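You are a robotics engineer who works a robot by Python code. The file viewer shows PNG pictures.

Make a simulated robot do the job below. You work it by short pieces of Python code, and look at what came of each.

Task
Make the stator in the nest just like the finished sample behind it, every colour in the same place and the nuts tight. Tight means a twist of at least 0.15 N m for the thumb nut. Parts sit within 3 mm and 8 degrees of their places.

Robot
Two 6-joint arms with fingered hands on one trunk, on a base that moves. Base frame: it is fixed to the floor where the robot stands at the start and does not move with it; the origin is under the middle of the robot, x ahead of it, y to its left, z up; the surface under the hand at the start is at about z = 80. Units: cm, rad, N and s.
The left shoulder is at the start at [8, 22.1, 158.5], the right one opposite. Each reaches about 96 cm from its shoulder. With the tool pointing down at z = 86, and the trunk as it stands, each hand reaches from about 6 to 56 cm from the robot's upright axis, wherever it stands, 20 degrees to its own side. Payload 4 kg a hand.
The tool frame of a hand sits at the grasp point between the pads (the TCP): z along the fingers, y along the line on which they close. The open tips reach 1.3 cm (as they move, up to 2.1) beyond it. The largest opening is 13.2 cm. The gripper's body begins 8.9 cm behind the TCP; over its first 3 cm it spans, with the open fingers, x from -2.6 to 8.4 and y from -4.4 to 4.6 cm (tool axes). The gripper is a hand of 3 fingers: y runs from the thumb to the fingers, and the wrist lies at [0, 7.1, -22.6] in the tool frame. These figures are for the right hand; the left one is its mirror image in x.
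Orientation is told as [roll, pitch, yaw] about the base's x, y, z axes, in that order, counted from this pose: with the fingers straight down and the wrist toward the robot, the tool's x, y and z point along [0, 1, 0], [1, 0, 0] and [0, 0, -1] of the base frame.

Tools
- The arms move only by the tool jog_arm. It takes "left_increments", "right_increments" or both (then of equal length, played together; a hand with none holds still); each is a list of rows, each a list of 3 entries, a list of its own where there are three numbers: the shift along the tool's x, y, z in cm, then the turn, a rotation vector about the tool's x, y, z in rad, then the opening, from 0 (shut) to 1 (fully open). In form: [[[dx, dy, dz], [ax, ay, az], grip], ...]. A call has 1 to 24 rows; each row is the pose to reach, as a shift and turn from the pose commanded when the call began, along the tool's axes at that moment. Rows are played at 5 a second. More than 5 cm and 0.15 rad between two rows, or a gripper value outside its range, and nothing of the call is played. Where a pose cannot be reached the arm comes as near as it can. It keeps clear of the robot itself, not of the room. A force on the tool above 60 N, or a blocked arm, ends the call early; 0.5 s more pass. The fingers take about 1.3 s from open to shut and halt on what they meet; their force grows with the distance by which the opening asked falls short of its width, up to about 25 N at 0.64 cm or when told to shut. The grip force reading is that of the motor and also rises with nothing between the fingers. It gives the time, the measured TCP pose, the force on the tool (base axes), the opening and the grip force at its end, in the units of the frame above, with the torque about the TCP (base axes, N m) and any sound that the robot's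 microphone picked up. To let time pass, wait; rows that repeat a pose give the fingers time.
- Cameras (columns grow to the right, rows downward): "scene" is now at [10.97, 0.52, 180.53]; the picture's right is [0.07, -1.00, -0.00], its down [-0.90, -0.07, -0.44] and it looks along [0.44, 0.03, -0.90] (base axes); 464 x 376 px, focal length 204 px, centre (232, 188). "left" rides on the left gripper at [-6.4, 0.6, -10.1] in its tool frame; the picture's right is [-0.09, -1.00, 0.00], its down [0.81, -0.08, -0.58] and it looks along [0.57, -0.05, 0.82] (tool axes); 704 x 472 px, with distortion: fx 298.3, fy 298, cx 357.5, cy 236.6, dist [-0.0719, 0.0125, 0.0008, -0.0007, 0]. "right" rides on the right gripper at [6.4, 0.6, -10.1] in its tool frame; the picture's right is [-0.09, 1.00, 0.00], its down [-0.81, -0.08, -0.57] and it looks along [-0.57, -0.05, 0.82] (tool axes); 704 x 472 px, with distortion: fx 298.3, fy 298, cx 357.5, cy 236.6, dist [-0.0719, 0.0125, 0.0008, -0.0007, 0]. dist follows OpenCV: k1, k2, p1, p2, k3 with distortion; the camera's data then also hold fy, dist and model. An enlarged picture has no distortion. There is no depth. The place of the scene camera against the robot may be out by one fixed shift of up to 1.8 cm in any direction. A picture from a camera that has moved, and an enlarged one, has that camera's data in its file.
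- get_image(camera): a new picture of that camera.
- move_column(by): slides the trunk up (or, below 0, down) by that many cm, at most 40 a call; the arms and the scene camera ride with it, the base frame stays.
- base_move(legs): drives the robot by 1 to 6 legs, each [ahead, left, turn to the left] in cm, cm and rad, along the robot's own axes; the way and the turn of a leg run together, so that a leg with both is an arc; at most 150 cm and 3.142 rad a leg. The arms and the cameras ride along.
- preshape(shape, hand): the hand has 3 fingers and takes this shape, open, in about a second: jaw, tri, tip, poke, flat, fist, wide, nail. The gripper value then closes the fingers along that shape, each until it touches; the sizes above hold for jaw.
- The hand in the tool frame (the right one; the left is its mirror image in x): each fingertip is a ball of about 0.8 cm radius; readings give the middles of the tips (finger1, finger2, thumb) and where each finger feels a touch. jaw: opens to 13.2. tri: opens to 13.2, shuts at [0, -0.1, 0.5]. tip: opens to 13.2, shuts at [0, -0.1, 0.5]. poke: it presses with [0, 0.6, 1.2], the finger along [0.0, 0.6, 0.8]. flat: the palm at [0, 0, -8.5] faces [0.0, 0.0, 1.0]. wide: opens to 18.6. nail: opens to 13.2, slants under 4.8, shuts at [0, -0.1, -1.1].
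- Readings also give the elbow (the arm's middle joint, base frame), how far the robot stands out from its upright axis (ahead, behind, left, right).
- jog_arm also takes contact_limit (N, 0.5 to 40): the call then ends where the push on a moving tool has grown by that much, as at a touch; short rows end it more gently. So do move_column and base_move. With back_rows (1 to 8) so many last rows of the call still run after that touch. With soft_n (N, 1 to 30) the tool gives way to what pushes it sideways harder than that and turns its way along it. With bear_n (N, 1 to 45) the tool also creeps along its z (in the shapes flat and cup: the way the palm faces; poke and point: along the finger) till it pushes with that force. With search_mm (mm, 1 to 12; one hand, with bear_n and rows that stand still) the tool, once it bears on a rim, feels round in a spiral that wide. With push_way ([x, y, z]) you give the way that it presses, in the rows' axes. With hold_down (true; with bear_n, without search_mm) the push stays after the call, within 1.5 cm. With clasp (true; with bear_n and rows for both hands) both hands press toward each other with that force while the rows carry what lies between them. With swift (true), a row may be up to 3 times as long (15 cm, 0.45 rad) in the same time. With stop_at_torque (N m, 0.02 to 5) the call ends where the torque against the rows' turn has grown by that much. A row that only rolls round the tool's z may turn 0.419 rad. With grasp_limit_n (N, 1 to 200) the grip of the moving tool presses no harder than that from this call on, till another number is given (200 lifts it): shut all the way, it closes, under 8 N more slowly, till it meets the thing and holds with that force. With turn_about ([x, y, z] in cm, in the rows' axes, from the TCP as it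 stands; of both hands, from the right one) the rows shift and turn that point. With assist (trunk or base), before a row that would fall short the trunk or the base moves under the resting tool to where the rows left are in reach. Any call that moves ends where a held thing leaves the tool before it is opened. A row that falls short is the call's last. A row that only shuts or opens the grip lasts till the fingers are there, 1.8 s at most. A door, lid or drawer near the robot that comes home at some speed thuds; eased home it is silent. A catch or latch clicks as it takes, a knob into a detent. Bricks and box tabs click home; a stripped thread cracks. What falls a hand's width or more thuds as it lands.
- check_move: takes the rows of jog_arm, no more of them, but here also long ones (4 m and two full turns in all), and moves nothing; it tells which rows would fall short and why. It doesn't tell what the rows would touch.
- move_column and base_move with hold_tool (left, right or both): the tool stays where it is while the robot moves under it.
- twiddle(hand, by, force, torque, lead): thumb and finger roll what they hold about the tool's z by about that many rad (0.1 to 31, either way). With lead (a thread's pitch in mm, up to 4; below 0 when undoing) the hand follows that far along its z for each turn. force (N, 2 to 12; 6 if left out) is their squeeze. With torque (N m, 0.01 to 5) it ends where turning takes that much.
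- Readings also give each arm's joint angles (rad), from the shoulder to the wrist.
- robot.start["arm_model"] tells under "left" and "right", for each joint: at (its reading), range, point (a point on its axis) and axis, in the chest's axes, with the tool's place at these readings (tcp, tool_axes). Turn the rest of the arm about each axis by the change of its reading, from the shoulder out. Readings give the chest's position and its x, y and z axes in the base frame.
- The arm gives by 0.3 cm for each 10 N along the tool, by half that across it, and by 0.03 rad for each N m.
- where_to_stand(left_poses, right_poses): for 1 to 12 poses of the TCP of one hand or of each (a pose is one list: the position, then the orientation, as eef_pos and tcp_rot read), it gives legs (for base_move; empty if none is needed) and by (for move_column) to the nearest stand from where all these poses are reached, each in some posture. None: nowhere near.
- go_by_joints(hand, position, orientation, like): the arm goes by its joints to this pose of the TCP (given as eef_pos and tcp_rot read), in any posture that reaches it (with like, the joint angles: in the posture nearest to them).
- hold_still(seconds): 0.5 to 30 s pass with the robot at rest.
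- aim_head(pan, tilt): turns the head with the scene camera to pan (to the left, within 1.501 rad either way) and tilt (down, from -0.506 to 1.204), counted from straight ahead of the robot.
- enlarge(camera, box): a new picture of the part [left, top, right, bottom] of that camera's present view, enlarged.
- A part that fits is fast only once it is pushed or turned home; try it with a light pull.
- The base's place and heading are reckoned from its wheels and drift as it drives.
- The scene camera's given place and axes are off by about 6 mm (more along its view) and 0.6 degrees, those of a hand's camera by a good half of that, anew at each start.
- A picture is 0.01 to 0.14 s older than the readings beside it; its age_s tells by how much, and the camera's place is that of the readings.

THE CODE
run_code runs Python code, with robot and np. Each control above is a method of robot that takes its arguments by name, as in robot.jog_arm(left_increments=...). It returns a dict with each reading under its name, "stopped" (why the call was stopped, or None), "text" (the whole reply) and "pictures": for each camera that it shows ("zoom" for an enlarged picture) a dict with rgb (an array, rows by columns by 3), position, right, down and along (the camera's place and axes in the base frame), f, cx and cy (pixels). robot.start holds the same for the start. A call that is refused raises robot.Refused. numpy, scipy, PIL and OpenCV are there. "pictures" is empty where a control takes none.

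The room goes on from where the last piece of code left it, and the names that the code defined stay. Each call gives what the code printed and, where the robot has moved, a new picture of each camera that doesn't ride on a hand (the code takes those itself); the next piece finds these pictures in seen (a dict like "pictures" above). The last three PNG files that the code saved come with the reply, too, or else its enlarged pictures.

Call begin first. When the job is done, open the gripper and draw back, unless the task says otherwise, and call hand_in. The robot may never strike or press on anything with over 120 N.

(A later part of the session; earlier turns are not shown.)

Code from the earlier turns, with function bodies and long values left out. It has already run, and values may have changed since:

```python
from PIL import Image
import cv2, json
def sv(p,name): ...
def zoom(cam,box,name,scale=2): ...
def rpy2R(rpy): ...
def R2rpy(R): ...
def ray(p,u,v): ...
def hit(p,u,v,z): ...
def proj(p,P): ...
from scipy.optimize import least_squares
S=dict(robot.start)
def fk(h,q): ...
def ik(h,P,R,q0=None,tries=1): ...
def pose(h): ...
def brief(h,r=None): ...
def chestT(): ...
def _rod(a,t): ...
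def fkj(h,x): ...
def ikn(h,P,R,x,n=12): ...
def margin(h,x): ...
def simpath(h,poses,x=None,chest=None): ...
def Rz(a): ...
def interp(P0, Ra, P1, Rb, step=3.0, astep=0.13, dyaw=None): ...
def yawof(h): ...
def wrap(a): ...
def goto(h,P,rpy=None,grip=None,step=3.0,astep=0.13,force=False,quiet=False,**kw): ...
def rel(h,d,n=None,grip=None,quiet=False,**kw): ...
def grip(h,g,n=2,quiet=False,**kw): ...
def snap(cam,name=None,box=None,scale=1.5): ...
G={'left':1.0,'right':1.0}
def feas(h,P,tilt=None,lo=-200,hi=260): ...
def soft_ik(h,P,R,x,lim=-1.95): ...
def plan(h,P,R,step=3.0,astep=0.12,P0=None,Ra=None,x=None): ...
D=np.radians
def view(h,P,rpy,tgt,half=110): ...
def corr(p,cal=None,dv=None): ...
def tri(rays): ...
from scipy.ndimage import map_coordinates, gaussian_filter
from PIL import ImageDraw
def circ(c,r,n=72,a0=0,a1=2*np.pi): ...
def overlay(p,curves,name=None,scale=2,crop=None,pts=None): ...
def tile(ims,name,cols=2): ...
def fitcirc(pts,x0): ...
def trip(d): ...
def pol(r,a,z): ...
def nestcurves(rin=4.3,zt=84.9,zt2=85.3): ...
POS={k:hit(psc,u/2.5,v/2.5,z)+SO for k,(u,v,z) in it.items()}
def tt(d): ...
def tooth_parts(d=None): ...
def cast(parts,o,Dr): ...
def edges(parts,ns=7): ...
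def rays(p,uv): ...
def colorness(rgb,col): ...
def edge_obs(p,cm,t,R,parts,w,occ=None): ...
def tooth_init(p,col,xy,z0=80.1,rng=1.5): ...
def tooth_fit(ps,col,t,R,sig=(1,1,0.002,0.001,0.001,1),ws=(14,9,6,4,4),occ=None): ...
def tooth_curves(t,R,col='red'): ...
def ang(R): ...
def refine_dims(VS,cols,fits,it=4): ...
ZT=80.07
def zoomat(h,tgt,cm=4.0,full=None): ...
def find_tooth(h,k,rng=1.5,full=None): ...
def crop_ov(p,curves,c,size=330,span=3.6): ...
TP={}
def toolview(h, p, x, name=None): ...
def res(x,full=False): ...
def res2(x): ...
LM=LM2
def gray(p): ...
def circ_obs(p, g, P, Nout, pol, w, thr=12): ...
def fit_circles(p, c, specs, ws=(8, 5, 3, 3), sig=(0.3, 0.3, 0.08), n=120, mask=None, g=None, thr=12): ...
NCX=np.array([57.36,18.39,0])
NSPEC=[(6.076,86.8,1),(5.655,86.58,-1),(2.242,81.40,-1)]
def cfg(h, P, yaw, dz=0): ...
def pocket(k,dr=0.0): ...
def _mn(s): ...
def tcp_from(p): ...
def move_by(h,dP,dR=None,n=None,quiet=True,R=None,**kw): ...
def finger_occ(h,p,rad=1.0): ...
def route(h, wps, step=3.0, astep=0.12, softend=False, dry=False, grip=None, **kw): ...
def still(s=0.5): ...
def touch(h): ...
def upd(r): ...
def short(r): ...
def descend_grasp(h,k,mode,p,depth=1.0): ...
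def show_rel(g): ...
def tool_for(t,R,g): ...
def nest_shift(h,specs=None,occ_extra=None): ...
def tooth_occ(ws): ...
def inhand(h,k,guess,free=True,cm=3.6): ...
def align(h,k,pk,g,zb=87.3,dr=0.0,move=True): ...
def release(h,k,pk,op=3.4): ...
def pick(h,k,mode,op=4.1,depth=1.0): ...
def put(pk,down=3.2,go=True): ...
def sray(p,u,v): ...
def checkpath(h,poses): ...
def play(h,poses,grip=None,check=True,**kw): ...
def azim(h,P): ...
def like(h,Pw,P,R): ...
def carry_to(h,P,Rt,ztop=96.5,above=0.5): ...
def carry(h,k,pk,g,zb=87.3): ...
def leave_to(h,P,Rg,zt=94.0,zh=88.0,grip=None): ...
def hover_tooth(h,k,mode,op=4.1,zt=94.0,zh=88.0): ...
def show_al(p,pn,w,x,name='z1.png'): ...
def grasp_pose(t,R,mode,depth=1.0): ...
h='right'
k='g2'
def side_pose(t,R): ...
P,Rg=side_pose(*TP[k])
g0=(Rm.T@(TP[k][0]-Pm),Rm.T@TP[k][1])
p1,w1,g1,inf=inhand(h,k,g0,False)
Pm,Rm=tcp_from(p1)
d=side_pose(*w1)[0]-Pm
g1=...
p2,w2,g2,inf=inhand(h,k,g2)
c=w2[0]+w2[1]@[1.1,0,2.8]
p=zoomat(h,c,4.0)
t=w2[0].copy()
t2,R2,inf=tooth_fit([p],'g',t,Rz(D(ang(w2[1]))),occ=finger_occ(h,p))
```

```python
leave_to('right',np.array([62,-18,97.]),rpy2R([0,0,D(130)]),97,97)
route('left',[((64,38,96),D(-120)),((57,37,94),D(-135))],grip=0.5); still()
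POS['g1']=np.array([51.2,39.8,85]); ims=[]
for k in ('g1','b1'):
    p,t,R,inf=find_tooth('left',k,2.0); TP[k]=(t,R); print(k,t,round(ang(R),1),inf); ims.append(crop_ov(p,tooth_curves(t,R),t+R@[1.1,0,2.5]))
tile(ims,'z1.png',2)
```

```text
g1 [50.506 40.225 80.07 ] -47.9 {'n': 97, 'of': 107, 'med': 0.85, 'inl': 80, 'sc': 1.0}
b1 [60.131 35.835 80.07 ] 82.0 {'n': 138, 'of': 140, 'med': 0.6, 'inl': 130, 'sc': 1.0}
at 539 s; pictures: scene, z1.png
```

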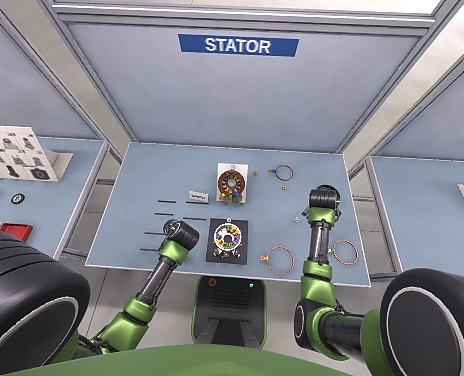

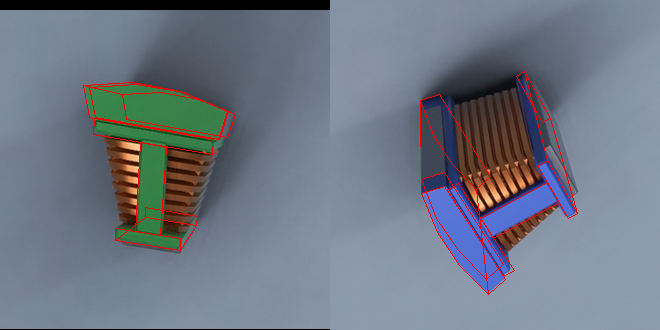

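```python
t,R=TP['g1']
for mode in ('fo','to'):
    P,Rg=grasp_pose(t,R,mode); print(mode,np.degrees(R2rpy(Rg)[2]),[(round(c[0],2),c[1]) for c in [cfg('left',P+[0,0,z],R2rpy(Rg)[2]) for z in (0,3.3)]])
pick('left','b1','fo'); put(10)
```

```text
fo 132.0788495786321 [(np.float64(0.54), array([ 0.451, -0.607,  1.734,  0.788, -0.935,  1.624])), (np.float64(0.5), array([ 0.451, -0.65 ,  1.859,  0.748, -0.995,  1.694]))]
to -47.921150421367926 [(np.float64(0.14), array([-0.166, -0.365,  1.604, -0.314, -1.867, -0.473])), (np.float64(0.05), array([-0.166, -0.399,  1.73 , -0.324, -1.955, -0.504]))]
b1 moved [-0.027 -0.026 -0.   ] -0.3 {'n': 158, 'of': 160, 'med': 0.64, 'inl': 154}
 open  top(tool) [-0.04  0.07 -0.57] bottom [0.01 0.1  4.57] u-axis [ 0.005 -1.     0.004] {'n': 165, 'of': 169, 'med': 0.94, 'inl': 150}
 touch [[-1.09, 1.28, 0.5], [1.02, 1.27, 0.48], [-0.04, -1.24, 0.32]] w 2.5
 held  top(tool) [ 0.   -0.05 -0.55] bottom [ 0.01 -0.11  4.59] u-axis [ 0.001 -1.    -0.012] {'n': 145, 'of': 156, 'med': 0.76, 'inl': 115} F [0.09, -0.08, -1.47]
 err(u,v,z) [0.03 0.03 0.58] rot [-0.002 -0.    -0.001] nest [-0.19 -0.02 -0.08] {'n': 237, 'med': 0.83, 'inl': 137} {'n': 149, 'of': 157, 'med': 1.51, 'inl': 82}
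 err(u,v,z) [-0.06 -0.06 -0.01] rot [-0.002 -0.002  0.   ] nest [-0.01 -0.07 -0.15] {'n': 251, 'med': 0.87, 'inl': 145} {'n': 149, 'of': 157, 'med': 1.32, 'inl': 83}
 went down 3.19 [-0.11, 0.06, -1.43] [[-1.07, 1.14, 0.51], [1.09, 1.19, 0.55], [-0.02, -1.42, 0.44]]
 seat err(u,v,z) [ 0.13 -0.07  0.13] 0.3 {'n': 78, 'of': 104, 'med': 0.21, 'inl': 78}
at 566 s; pictures: scene, s10.png
```

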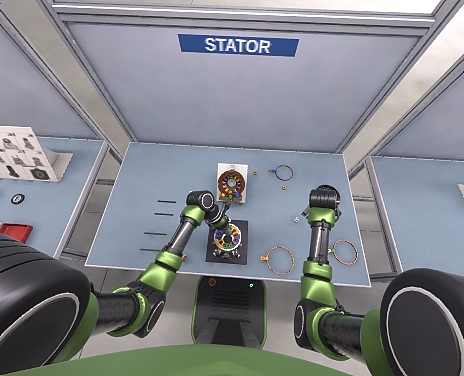

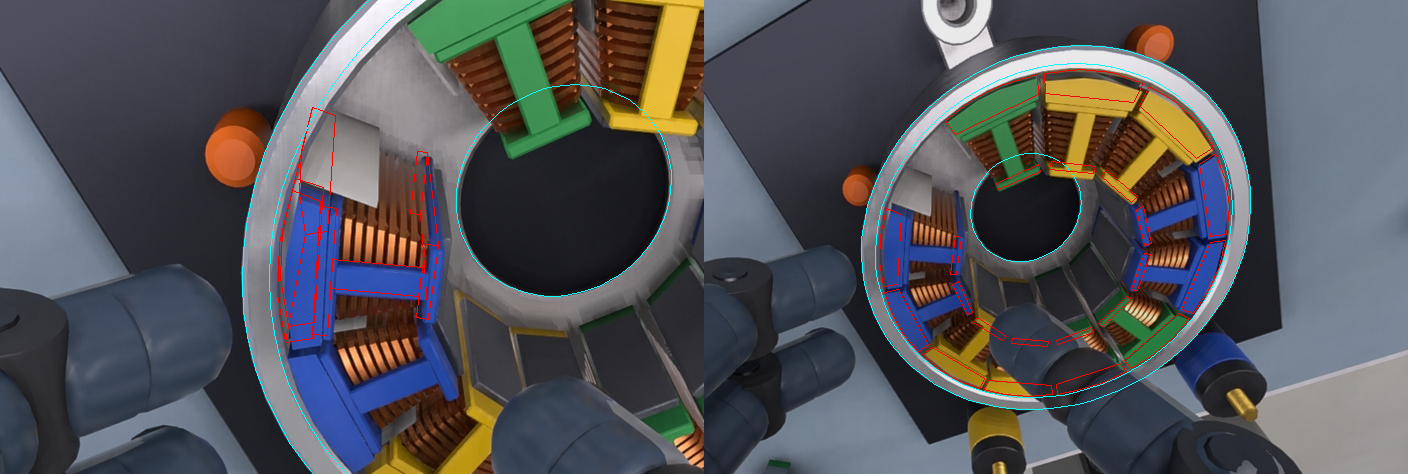

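```python
pick('left','g1','to'); put(11,down=3.0)
```

```text
g1 moved [-0.153  0.115 -0.   ] 0.1 {'n': 134, 'of': 136, 'med': 0.67, 'inl': 111}
 open  top(tool) [ 0.07  0.28 -0.35] bottom [0.06 0.28 4.79] u-axis [-0.001  1.    -0.001] {'n': 133, 'of': 136, 'med': 0.4, 'inl': 121}
 touch [[-0.57, 1.38, 0.46], [0.91, 1.58, 0.58], [-0.03, -1.04, 0.48]] w 2.09
 held  top(tool) [ 0.16  0.23 -0.38] bottom [0.15 0.25 4.76] u-axis [ 0.065  0.998 -0.003] {'n': 139, 'of': 149, 'med': 0.44, 'inl': 116} F [0.03, 0.02, -1.45]
 tooth has shifted in the hand {'n': 140, 'of': 150, 'med': 1.66, 'inl': 87}
top(tool) [ 0.13  0.22 -0.37] bottom [0.26 0.22 4.76] u-axis [ 0.072  0.997 -0.001]
 err(u,v,z) [-0.1   0.12  0.56] rot [ 0.031 -0.003  0.009] nest [0.1  0.01 0.02] {'n': 173, 'med': 0.63, 'inl': 109} {'n': 141, 'of': 146, 'med': 0.46, 'inl': 126}
 err(u,v,z) [-0.01  0.02 -0.06] rot [-0.001  0.001  0.001] nest [-0.14 -0.06 -0.12] {'n': 169, 'med': 0.64, 'inl': 110} {'n': 141, 'of': 146, 'med': 0.53, 'inl': 125}
 went down 2.95 [-0.49, 0.16, -1.82] [[-0.57, 1.21, 0.44], [0.95, 1.64, 0.5], [0.09, -1.06, 0.36]]
 seat err(u,v,z) [0.01 0.06 0.13] 1.6 {'n': 80, 'of': 100, 'med': 0.35, 'inl': 77}
at 596 s; pictures: scene, s11.png
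```

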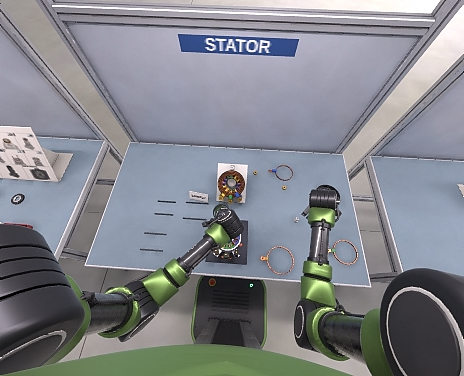

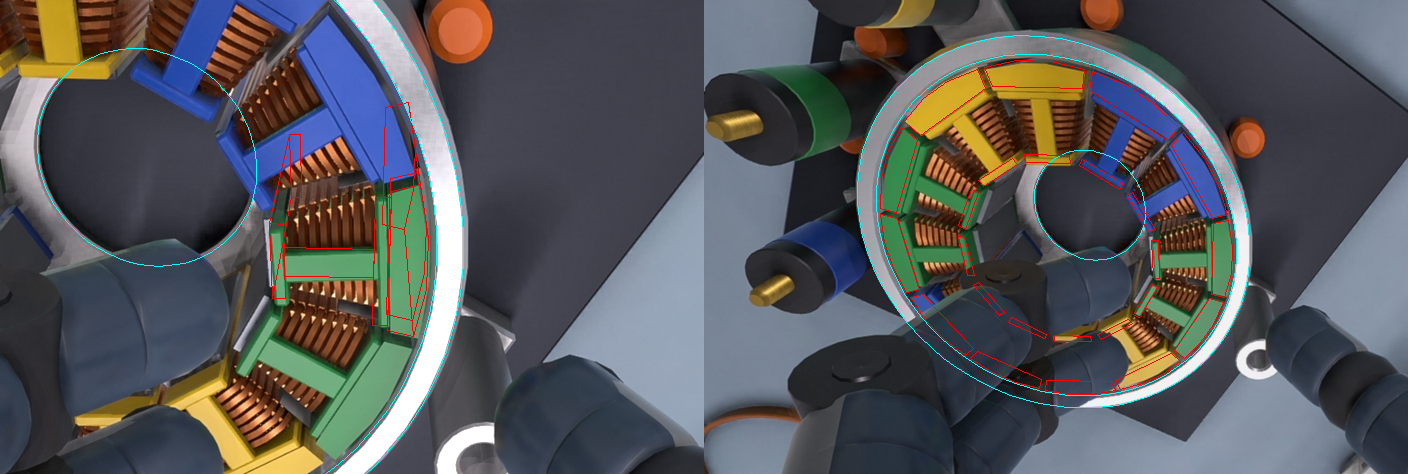

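```python
route('left',[(pose('left')[0]*[1,1,0]+[0,0,95],None),((57.4,19,96),D(-170))],grip=1.0); still()
pn=zoomat('left',NCX+[0,0,86.5],9.5); Image.fromarray(pn['rgb']).resize((1056,711),Image.LANCZOS).save('z1.png')
route('left',[((58,34,97),D(-170)),((78,33,93),D(-180))]); still()
psl=zoomat('left',np.array([81,14,91.]),11); Image.fromarray(psl['rgb'][::-1,::-1]).resize((1408,948),Image.LANCZOS).save('z2.png')
```

```text
at 601 s; pictures: scene, z1.png, z2.png
```

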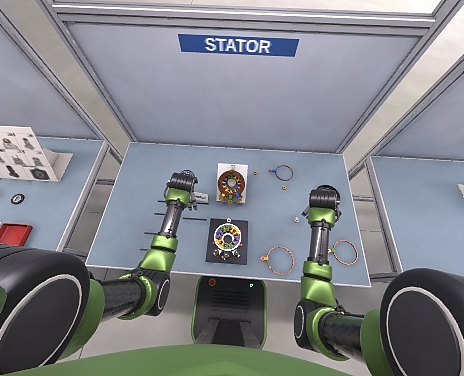

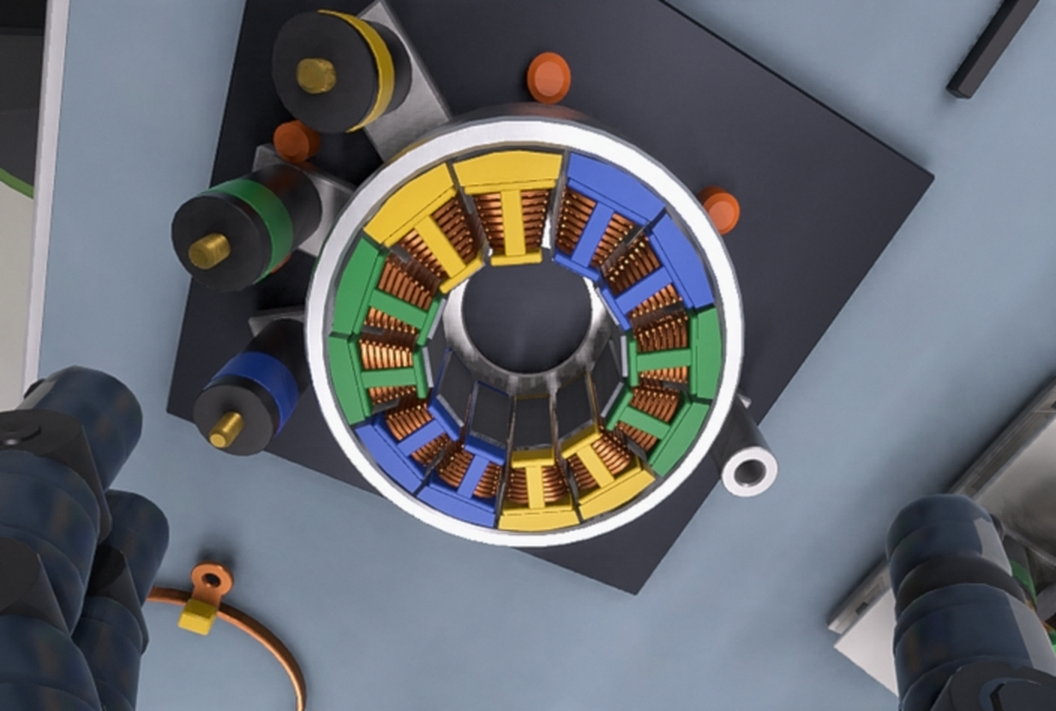

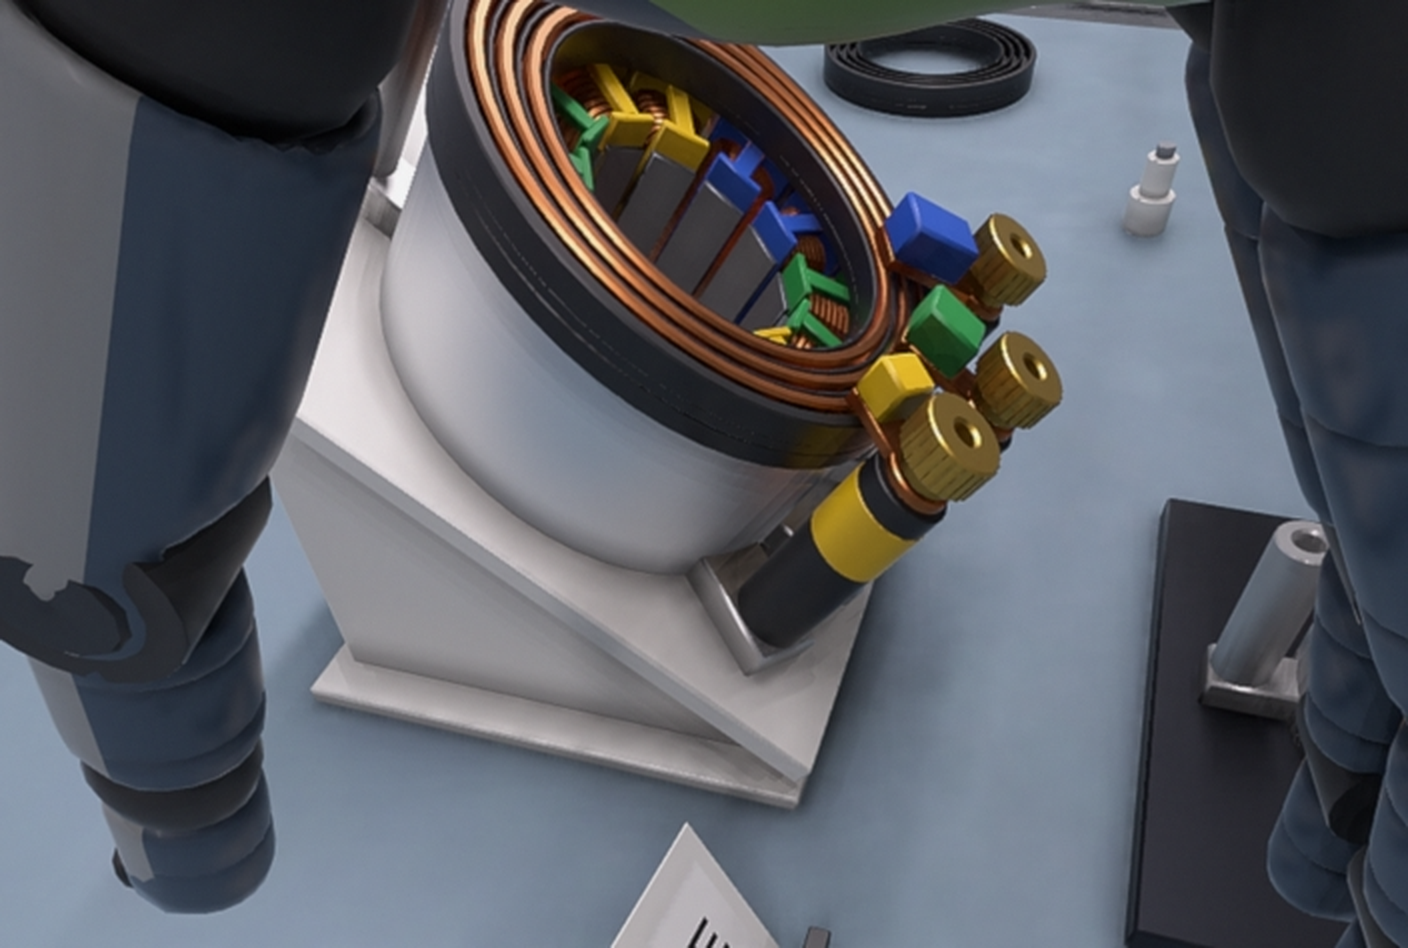

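```python
ps_t=zoomat('left',np.array([75,16,89.]),4.5); Image.fromarray(ps_t['rgb'][::-1,::-1]).resize((1056,711),Image.LANCZOS).save('z1.png')
route('left',[((86,31,98),D(-185))]); still()
ps_p=zoomat('left',np.array([86,13,95.]),6); Image.fromarray(ps_p['rgb'][::-1,::-1]).resize((1056,711),Image.LANCZOS).save('z2.png')
```

```text
at 603 s; pictures: scene, z1.png, z2.png
```

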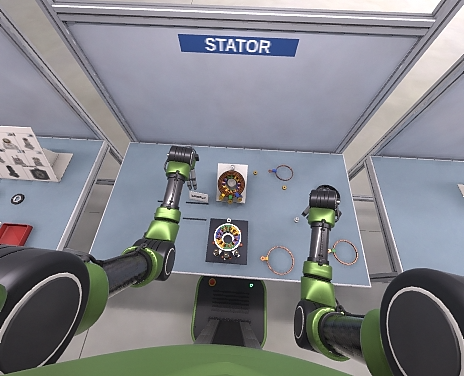

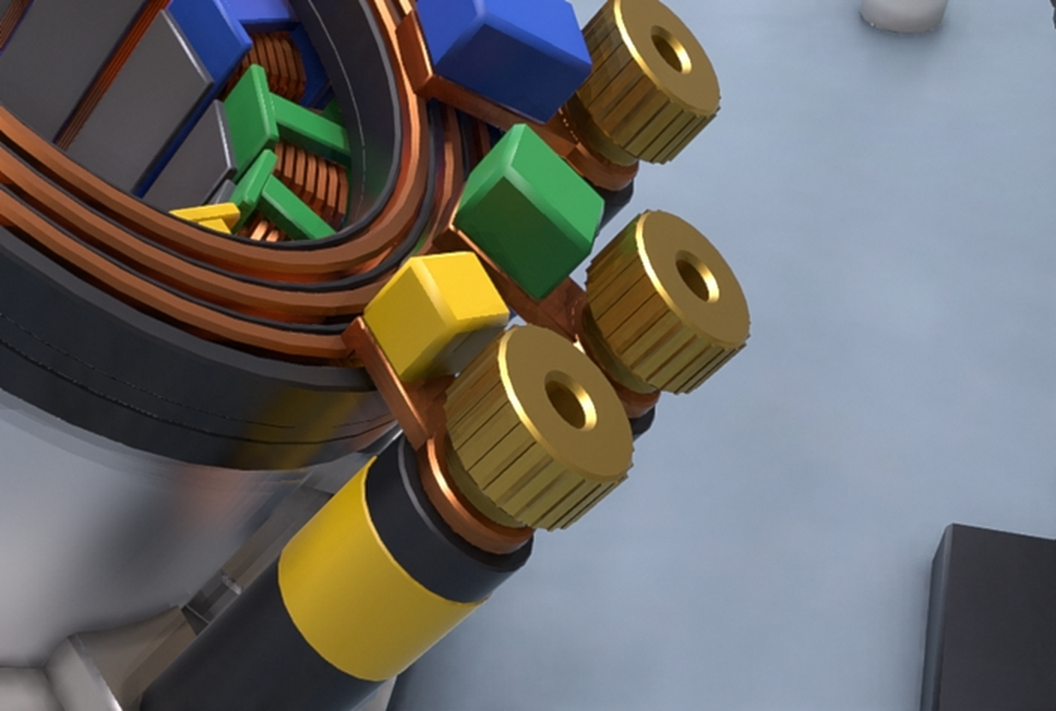

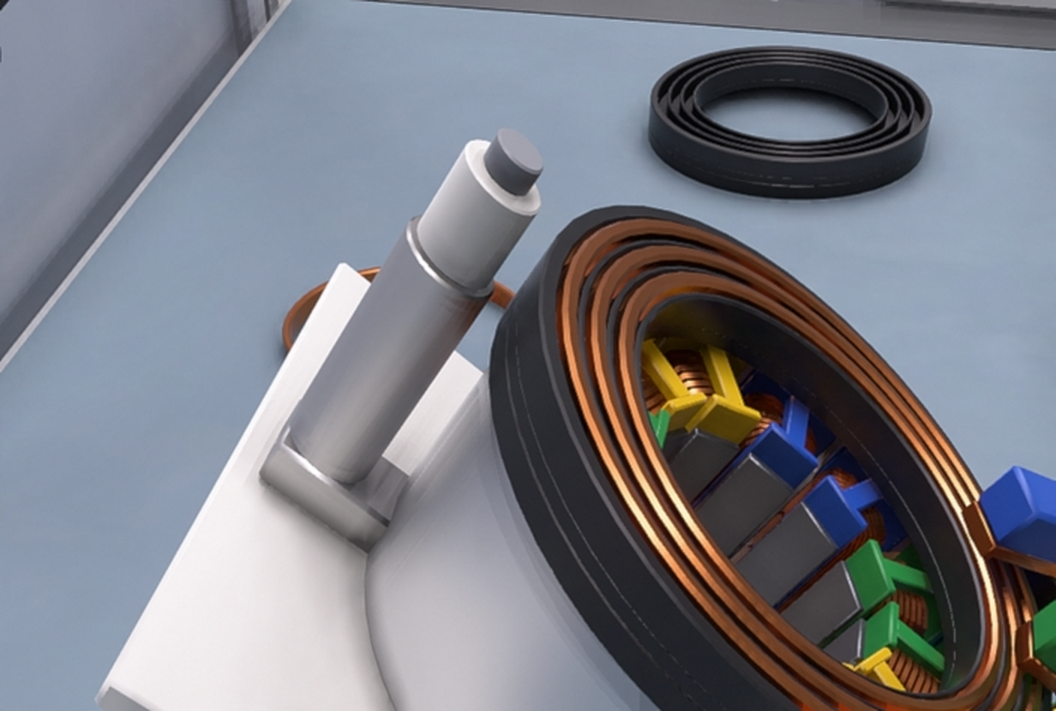

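```python
route('left',[((70,40,97),D(-160))])
G['right']=1.0
cv=[]
C=POS['car'].copy(); C[2]=81
for P,yaw in (((72,-33,92),125),((72,-33,92),70),((68,-32,92),-170)):
    route('right',[(P,D(yaw))]); still(); cv.append(zoomat('right',C,7.0)); brief('right')
for i,z in enumerate(cv): Image.fromarray((255*(z['rgb']/255.)**0.6).astype(np.uint8)).resize((1408,948),Image.LANCZOS).save('v%d.png'%i)
```

```text
r t=608 pos [ 71.96 -32.82  91.86] rpy [-0.004 -0.006  2.178] F [0.1 0.8 0.3] M [ 0.02 -0.01 -0.03] w 13.13 gf 0.1 q [ 0.38  0.28  0.    1.14 -0.35 -0.8  -2.58]
r t=611 pos [ 72.22 -33.11  92.1 ] rpy [-0.003  0.003  1.224] F [0.4 0.1 0.5] M [-0.02 -0.02  0.01] w 13.13 gf 0.1 q [ 0.3   0.46  0.    0.87 -0.72 -1.3  -1.52]
Traceback (most recent call last):
  File "code62", line 6, in <module>
    route('right',[(P,D(yaw))]); still(); cv.append(zoomat('right',C,7.0)); brief('right')
    ~~~~~^^^^^^^^^^^^^^^^^^^^^^
RuntimeError: route not feasible -0.81 [ 0.57  1.18 -0.78  1.67 -0.55  0.65]
at 611 s; pictures: scene, 1002_zoom.png, 1007_zoom.png
```

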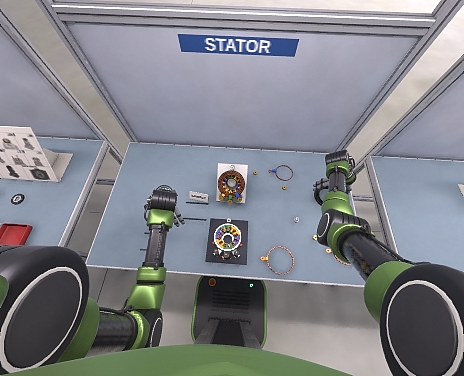

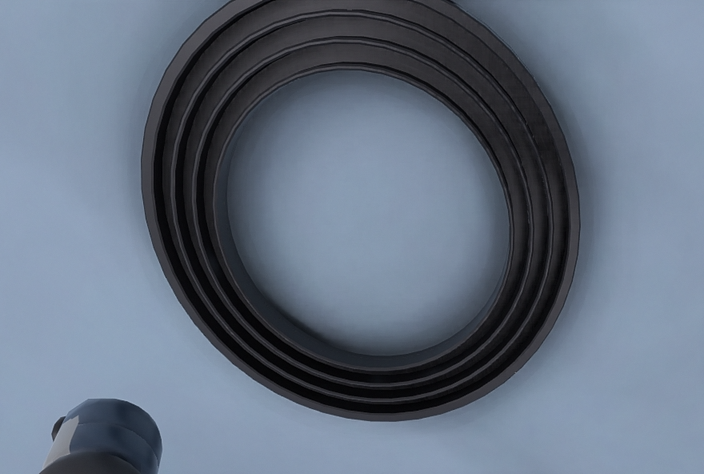

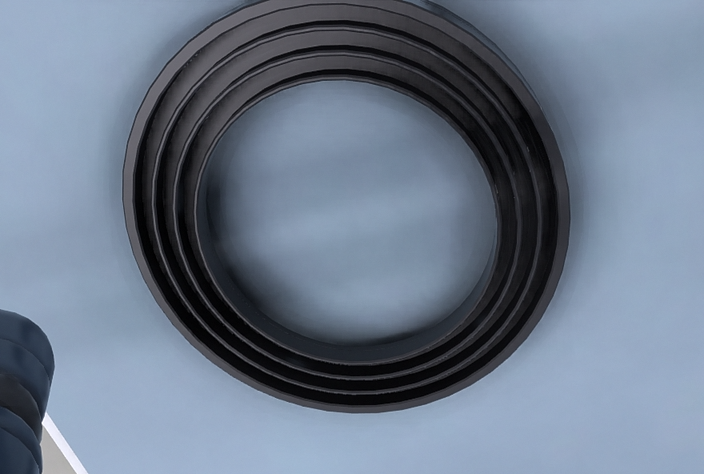

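```python
route('right',[((66,-25,90),D(135))]); still(); cv.append(zoomat('right',C,8.0))
route('right',[((76,-32,94),D(100))]); still(); cv.append(zoomat('right',C,8.0))
def fitc(VS,pts,x0):
    def f(x): return [np.hypot(*(hit(VS[i],u,v,x[2])[:2]-x[:2]))-x[3] for i,L in pts.items() for u,v in L]
    s=least_squares(f,x0); return s.x,np.std(s.fun)
print(fitc(cv,{0:[(141,165),(580,218),(385,421),(200,325),(520,365)],1:[(122,195),(570,205),(365,412),(180,335),(510,345)]},[74,-36,82,6.5]))
tile([Image.fromarray((255*(z['rgb']/255.)**0.6).astype(np.uint8)) for z in cv[2:]],'z1.png')
```

```text
(array([ 73.72 , -36.564,  81.299,   6.594]), np.float64(0.07531143841130934))
at 616 s; pictures: scene, z1.png
```

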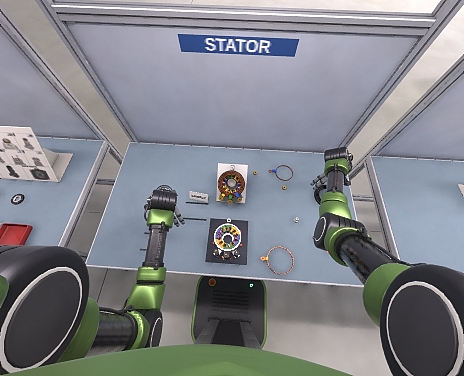

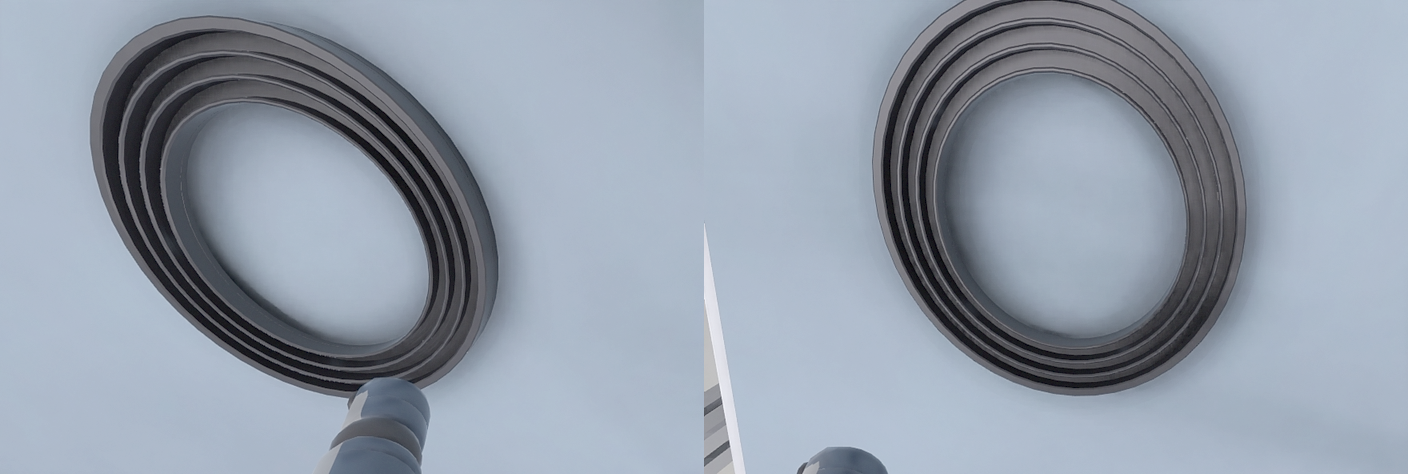

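```python
x,sd=fitc(cv,{0:[(141,165),(580,218),(385,421)],1:[(122,195),(570,205),(365,412)],2:[(90,130),(190,16),(140,255),(250,357),(484,270),(400,118)],3:[(168,175),(542,215),(370,396)]},[74,-36,82,6.5]); print(x,sd)
xi,sd=fitc(cv,{0:[(350,70),(510,215)],1:[(330,80),(497,205)],2:[(250,102),(429,275),(167,165),(340,355)],3:[(340,72),(483,225),(235,185)]},[74,-36,82,4.2]); print(xi,sd)
def unroll(p,c,z,r0=3.6,r1=7.2,gam=0.6):
    rs=np.arange(r0,r1,0.02); a=np.radians(np.arange(0,360,0.5)); A,Rr=np.meshgrid(a,rs)
    uv=proj(p,np.c_[(c[0]+Rr*np.cos(A)).ravel(),(c[1]+Rr*np.sin(A)).ravel(),np.full(A.size,z)]).reshape(*A.shape,2).astype(np.float32)-0.5
    im=Image.fromarray((255*(cv2.remap(np.asarray(p['rgb']),uv[...,0],uv[...,1],cv2.INTER_LINEAR)/255.)**gam).astype(np.uint8)); d=ImageDraw.Draw(im)
    for r in np.arange(np.ceil(r0*2)/2,r1,0.5): y=(r-r0)*50; d.line([0,y,25,y],fill='red'); d.text((27,y-5),'%.1f'%r,fill='red')
    return im
tile([unroll(p,x,x[2]) for p in cv],'z1.png',2)
for u,v in [(497,265),(460,160),(420,110)]:
    P=hit(cv[2],u,v,80.0); print(np.hypot(*(P[:2]-x[:2])))
for u,v in [(187,175),(240,290),(330,343)]:
    print([round(np.hypot(*(hit(cv[2],u,v,z)[:2]-x[:2])),2) for z in (80,80.3,80.6,80.9)])
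```

```text
[ 73.89  -36.567  81.178   6.547] 0.1410918254638572
[ 73.811 -36.453  81.396   4.433] 0.05679084501361471
6.642505590637386
6.5104702059744595
6.451973521542504
[np.float64(4.61), np.float64(4.4), np.float64(4.19), np.float64(3.99)]
[np.float64(4.83), np.float64(4.55), np.float64(4.26), np.float64(3.98)]
[np.float64(4.83), np.float64(4.63), np.float64(4.44), np.float64(4.25)]
at 616 s; pictures: z1.png
```

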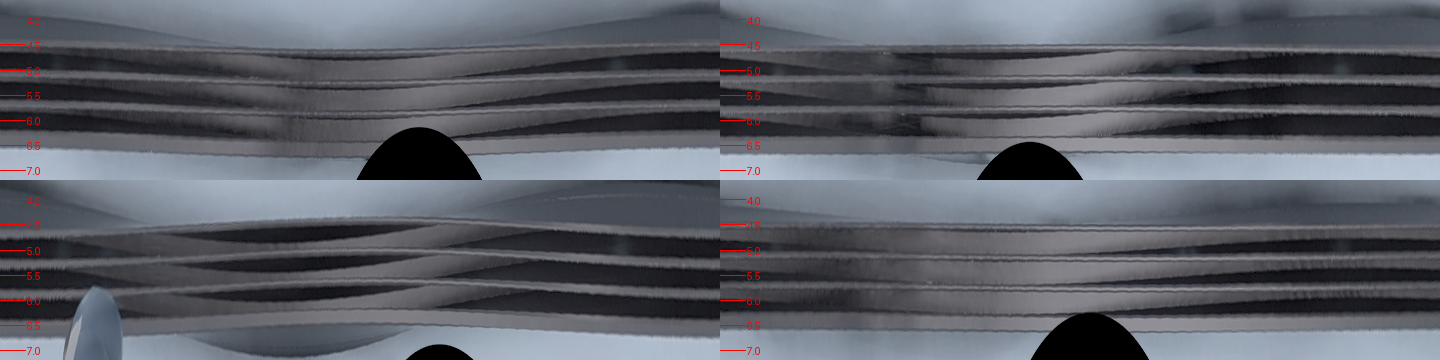

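```python
from scipy.optimize import minimize
def prof(p,g,c,z,rs):
    a=np.radians(np.arange(0,360,3)); A,Rr=np.meshgrid(a,rs)
    uv=proj(p,np.c_[(c[0]+Rr*np.cos(A)).ravel(),(c[1]+Rr*np.sin(A)).ravel(),np.full(A.size,z)])
    return map_coordinates(g,[uv[:,1]-.5,uv[:,0]-.5],order=1,mode='nearest').reshape(A.shape)
rs=np.arange(4.2,6.8,0.02)
for i,p in enumerate(cv):
    g=np.minimum(gray(p),95)
    for z in (81.3,81.5,81.7):
        c0=hit(p,*proj(p,np.array([73.8,-36.5,81.3]))[0],z)
        f=lambda c:-np.mean(np.diff(gaussian_filter(prof(p,g,c,z,rs).mean(1),1))**2)
        best=min([minimize(f,c0[:2]+d,method='Nelder-Mead',options=dict(initial_simplex=c0[:2]+d+np.array([[0,0],[.05,0],[0,.05]]),xatol=0.003)) for d in ([0,0],[.12,0],[-.12,0],[0,.12],[0,-.12])],key=lambda s:s.fun)
        pr_=prof(p,g,best.x,z,rs).mean(1); pk=[round(rs[j],2) for j in range(3,len(rs)-3) if pr_[j]==pr_[j-3:j+4].max() and pr_[j]>pr_[max(0,j-8):j+9].min()+8]
        print(i,z,best.x,round(best.fun,1),pk)
```

```text
0 81.3 [ 73.745 -36.552] -7.9 [np.float64(4.4), np.float64(4.52), np.float64(4.68), np.float64(5.14), np.float64(5.28), np.float64(5.74)]
0 81.5 [ 73.676 -36.548] -8.0 [np.float64(4.36), np.float64(4.48), np.float64(4.64), np.float64(5.08), np.float64(5.22), np.float64(5.68)]
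0 81.7 [ 73.608 -36.543] -8.0 [np.float64(4.32), np.float64(4.44), np.float64(4.6), np.float64(5.04), np.float64(5.18), np.float64(5.64)]
1 81.3 [ 73.869 -36.532] -12.0 [np.float64(4.42), np.float64(4.54), np.float64(5.14), np.float64(5.76), np.float64(6.44), np.float64(6.7)]
1 81.5 [ 73.801 -36.472] -12.0 [np.float64(4.38), np.float64(4.5), np.float64(5.1), np.float64(5.7), np.float64(6.38), np.float64(6.64)]
1 81.7 [ 73.73  -36.412] -12.1 [np.float64(4.34), np.float64(4.46), np.float64(5.06), np.float64(5.64), np.float64(6.34), np.float64(6.58)]
2 81.3 [ 73.941 -36.491] -10.0 [np.float64(4.4), np.float64(5.1), np.float64(5.72), np.float64(6.66)]
2 81.5 [ 73.808 -36.413] -10.0 [np.float64(4.36), np.float64(5.06), np.float64(5.66), np.float64(6.58)]
2 81.7 [ 73.676 -36.334] -10.1 [np.float64(4.32), np.float64(5.0), np.float64(5.6), np.float64(6.52)]
3 81.3 [ 73.836 -36.56 ] -9.4 [np.float64(4.5), np.float64(4.64), np.float64(5.1), np.float64(5.24), np.float64(5.7), np.float64(5.82)]
3 81.5 [ 73.803 -36.526] -9.4 [np.float64(4.46), np.float64(4.6), np.float64(5.06), np.float64(5.18), np.float64(5.66), np.float64(5.78)]
3 81.7 [ 73.767 -36.49 ] -9.5 [np.float64(4.3), np.float64(4.42), np.float64(4.56), np.float64(5.02), np.float64(5.14), np.float64(5.62), np.float64(5.72)]
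at 616 s; pictures: none, as the robot has not moved
```

```python
CARC=np.array([73.78,-36.49,81.5])
for dz in (0,-5,-8,-12): print(dz,[round(cfg('right',CARC+[0,0,z],D(y),dz)[0],2) for y in (90,110) for z in (0,8)])
route('right',[((68,-30,101),D(105))])
r=upd(robot.move_column(by=-8)); brief('left')
r=upd(robot.preshape(shape='wide',hand='right')); print(S['right_fingertips'],S['right_grip_width'])
for w in (14.6,13.0,14.6): grip('right',w/18.6,quiet=True); print(S['right_fingertips'],S['right_grip_width'])
```

```text
0 [-9, np.float64(0.54), -9, np.float64(0.71)]
-5 [-9, np.float64(0.88), np.float64(0.42), np.float64(0.72)]
-8 [np.float64(0.54), np.float64(0.83), np.float64(0.71), np.float64(0.66)]
-12 [np.float64(0.82), np.float64(0.73), np.float64(0.74), np.float64(0.6)]
l t=619 pos [69.97 40.1  89.06] rpy [ 0.003  0.007 -2.796] F [-0.2  0.3  0.4] M [0.02 0.04 0.01] w 13.18 gf 0.1 q [ 0.05 -0.3   0.    1.93 -0.36 -1.01 -2.56]
[[1.2, 10.01, -1.22], [-1.19, 10.14, -1.19], [0.0, -10.22, -1.43]] 18.48
[[1.18, 8.12, 0.1], [-1.2, 8.06, 0.07], [-0.03, -8.19, 0.02]] 14.49
[[1.23, 7.19, 0.67], [-1.2, 7.27, 0.45], [-0.05, -7.39, 0.39]] 13.0
[[1.24, 8.12, 0.1], [-1.16, 8.05, 0.08], [-0.01, -8.2, -0.03]] 14.47
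at 624 s; pictures: scene
```

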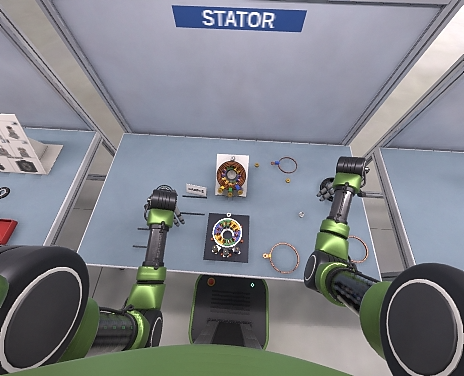

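```python
H19='''
def ridge_fit(p,c,z,mask=None,rs=None,steps=([0,0],[.15,0],[-.15,0],[0,.15],[0,-.15],[.3,0],[-.3,0],[0,.3],[0,-.3])):
    # centre of the carrier's concentric ridges in the plane z
    rs=np.arange(4.3,6.75,0.02) if rs is None else rs; g=np.minimum(gray(p),110); a=np.radians(np.arange(0,360,2.5)); A,Rr=np.meshgrid(a,rs)
    W=np.c_[(Rr*np.cos(A)).ravel(),(Rr*np.sin(A)).ravel(),np.full(A.size,z)]; P0=W+[c[0],c[1],0]; uv=proj(p,P0)
    ok=(uv[:,0]>8)&(uv[:,0]<g.shape[1]-8)&(uv[:,1]>8)&(uv[:,1]<g.shape[0]-8)
    if mask is not None: ok&=mask(P0)
    ok=ok.reshape(A.shape); cols=ok.mean(0)>0.97
    def f(c):
        uv=proj(p,W+[c[0],c[1],0]); v=map_coordinates(g,[uv[:,1]-.5,uv[:,0]-.5],order=1,mode='nearest').reshape(A.shape)[:,cols]
        return -np.mean(np.diff(gaussian_filter(v.mean(1),1))**2)
    c0=np.array(c[:2],float)
    b=min([minimize(f,c0+d,method='Nelder-Mead',options=dict(initial_simplex=c0+d+np.array([[0,0],[.05,0],[0,.05]]),xatol=0.004)) for d in steps],key=lambda s:s.fun)
    return np.r_[b.x,z],round(b.fun,1),int(cols.sum())
def carcurves(c): return [(circ(c,r),'red') for r in (4.40,5.07,5.67,6.52)]
def bright(p,gam=0.6): q=dict(p); q['rgb']=(255*(np.asarray(p['rgb'])/255.)**gam).astype(np.uint8); return q
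def wide_view(h,box=(40,0,690,436)): return corr(snap(h,None,box))
'''
open('helpers.py','a').write(H19); exec(H19)
h='right'
route(h,[(CARC+[0,0,10],D(100)),(CARC+[0,0,4.0],D(100))]); still()
p=wide_view(h); oc=finger_occ(h,p,1.3); c,sc,n=ridge_fit(p,CARC,81.5,lambda P:~oc(P,p['position'])); print(c,sc,n)
Pm,Rm=tcp_from(p); print(Pm)
overlay(bright(p),carcurves(c),'z1.png',1.5);
```

```text
[ 73.714 -36.48   81.5  ] -6.5 144
[ 73.718 -36.384  85.728]
at 626 s; pictures: scene, z1.png
```

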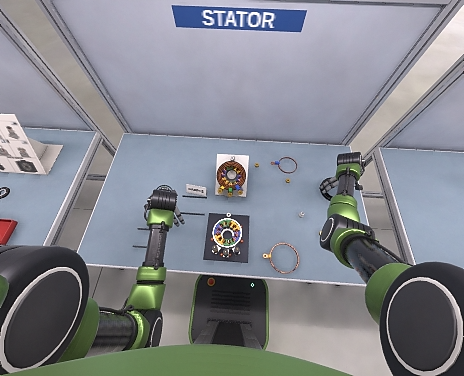

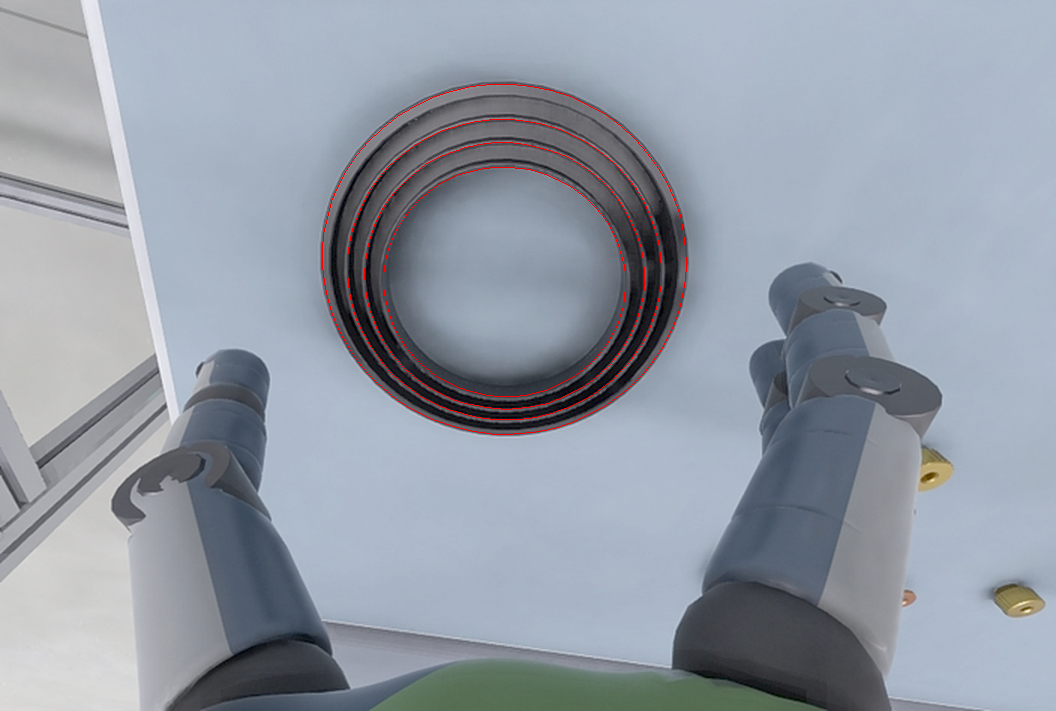

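```python
d=c-Pm
move_by(h,[d[0],d[1],-2.5]); r=move_by(h,[0,0,81.55-Pm[2]+2.5],n=6,contact_limit=3,quiet=False); still()
grip(h,0.0,n=2,grasp_limit_n=7); still()
p0=wide_view(h); Pm0,Rm0=tcp_from(p0); oc=finger_occ(h,p0,1.3); c0,sc,n=ridge_fit(p0,c,81.5,lambda P:~oc(P,p0['position'])); gc=Rm0.T@(c0-Pm0); print(c0,sc,n,gc)
move_by(h,[0,0,2.0]); still(1.0); print(S[h+'_mean force'],touch(h),S[h+'_moment'])
p=wide_view(h); Pm,Rm=tcp_from(p); cc=Pm+Rm@gc
c1,sc,n=ridge_fit(p,cc,cc[2],lambda P:~finger_occ(h,p,1.3)(P,p['position'])); print(c1-cc,sc)
overlay(bright(p),carcurves(cc),'z1.png',1.5);
```

```text
r t=628 pos [ 73.75 -36.38  81.3 ] rpy [0.003 0.002 1.75 ] F [ 0.3 -0.8  0.5] M [ 0.   -0.01  0.  ] w 14.47 gf 0.1 q [ 0.37  0.51  0.    0.71 -0.7  -0.83 -1.92]
r t=630 pos [ 73.75 -36.4   81.34] rpy [0.003 0.004 1.75 ] F [-0.1  0.4  0.3] M [-0.09 -0.02  0.03] w 12.79 gf 6.8 q [ 0.37  0.51  0.    0.71 -0.7  -0.83 -1.92]
   tips [[1.18, 7.18, 0.56], [-1.15, 7.24, 0.45], [0.05, -7.39, 0.34]] {'right_touch': [[1.04, 6.49, -0.02], [-0.95, 6.6, -0.05], [-0.04, -6.4, -0.22]]}
[ 73.757 -36.493  81.5  ] -7.8 142 [ 0.053  0.072 -0.128]
[0.09, 0.19, -0.63] [[0.98, 6.54, -0.03], [-0.95, 6.51, -0.08], [0.01, -6.38, -0.18]] [-0.01, 0.0, 0.01]
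[-0.047  0.005  0.   ] -6.7
at 633 s; pictures: scene, z1.png
```

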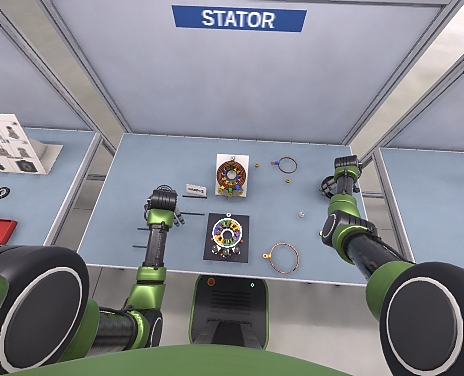

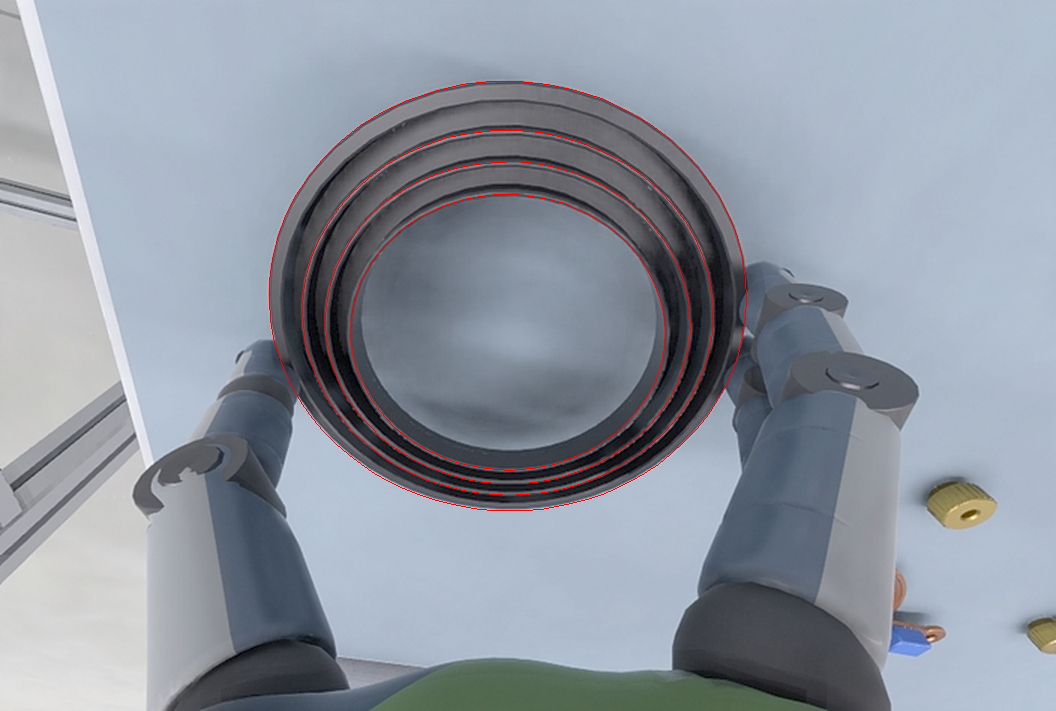

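```python
r=upd(robot.move_column(by=8)); brief(h,r)
Rt=rpy2R([0,0,D(102)])@np.eye(3)
Rlev=Rm0.T@Rz(0)  # world axes in the tool frame when the carrier lay flat
def level_tool(Rm0,yaw): return Rz(wrap(yaw-R2rpy(Rm0)[2]))@Rm0
Rt=level_tool(Rm0,D(102))
tgt=NCX+[0.1,0,89.6]
route(h,[((66,-20,93),Rt),((58,0,92.5),Rt),(np.r_[(tgt-Rt@gc)[:2],92.3],Rt),(tgt-Rt@gc,Rt)]); still(); brief(h)
p=wide_view(h); Pm,Rm=tcp_from(p); cc=Pm+Rm@gc; print(cc)
def lmcurves(x=np.zeros(3)):
    cs=[(circ(NCX+x+[0,0,z],r),'cyan') for r,z,_ in NSPEC]
    cs+=[(circ(np.r_[LM['sock'][:2],86.55]+x,r),'lime') for r in (0.5,0.885)]
    for k in ('sB','sG','sY'): cs+=[(circ(np.r_[LM[k][:2],87.63]+x,1.15),'lime'),(circ(LM[k]+x,0.2),'lime')]
    cs+=[(np.array([LM[k] for k in ('FL','FR','NR','NL','FL')])+x,'lime')]
    return cs
overlay(bright(p,0.8),carcurves(cc)+lmcurves(),'z1.png',2);
```

```text
r t=634 pos [ 73.69 -36.52  91.22] rpy [0.002 0.001 1.749] F [0.6 0.6 0.2] M [-0.01  0.02  0.02] w 12.78 gf 7.4 q [ 0.37  0.47  0.    0.83 -0.65 -0.9  -2.  ]
r t=641 pos [57.57 18.36 89.71] rpy [-0.003 -0.003  1.773] F [-0.6  0.6 -0.9] M [-0.01  0.03  0.02] w 12.66 gf 7.0 q [-0.96  0.05  0.    1.37 -0.59 -1.79 -1.03]
[57.892 18.513 89.818]
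at 641 s; pictures: scene, z1.png
```

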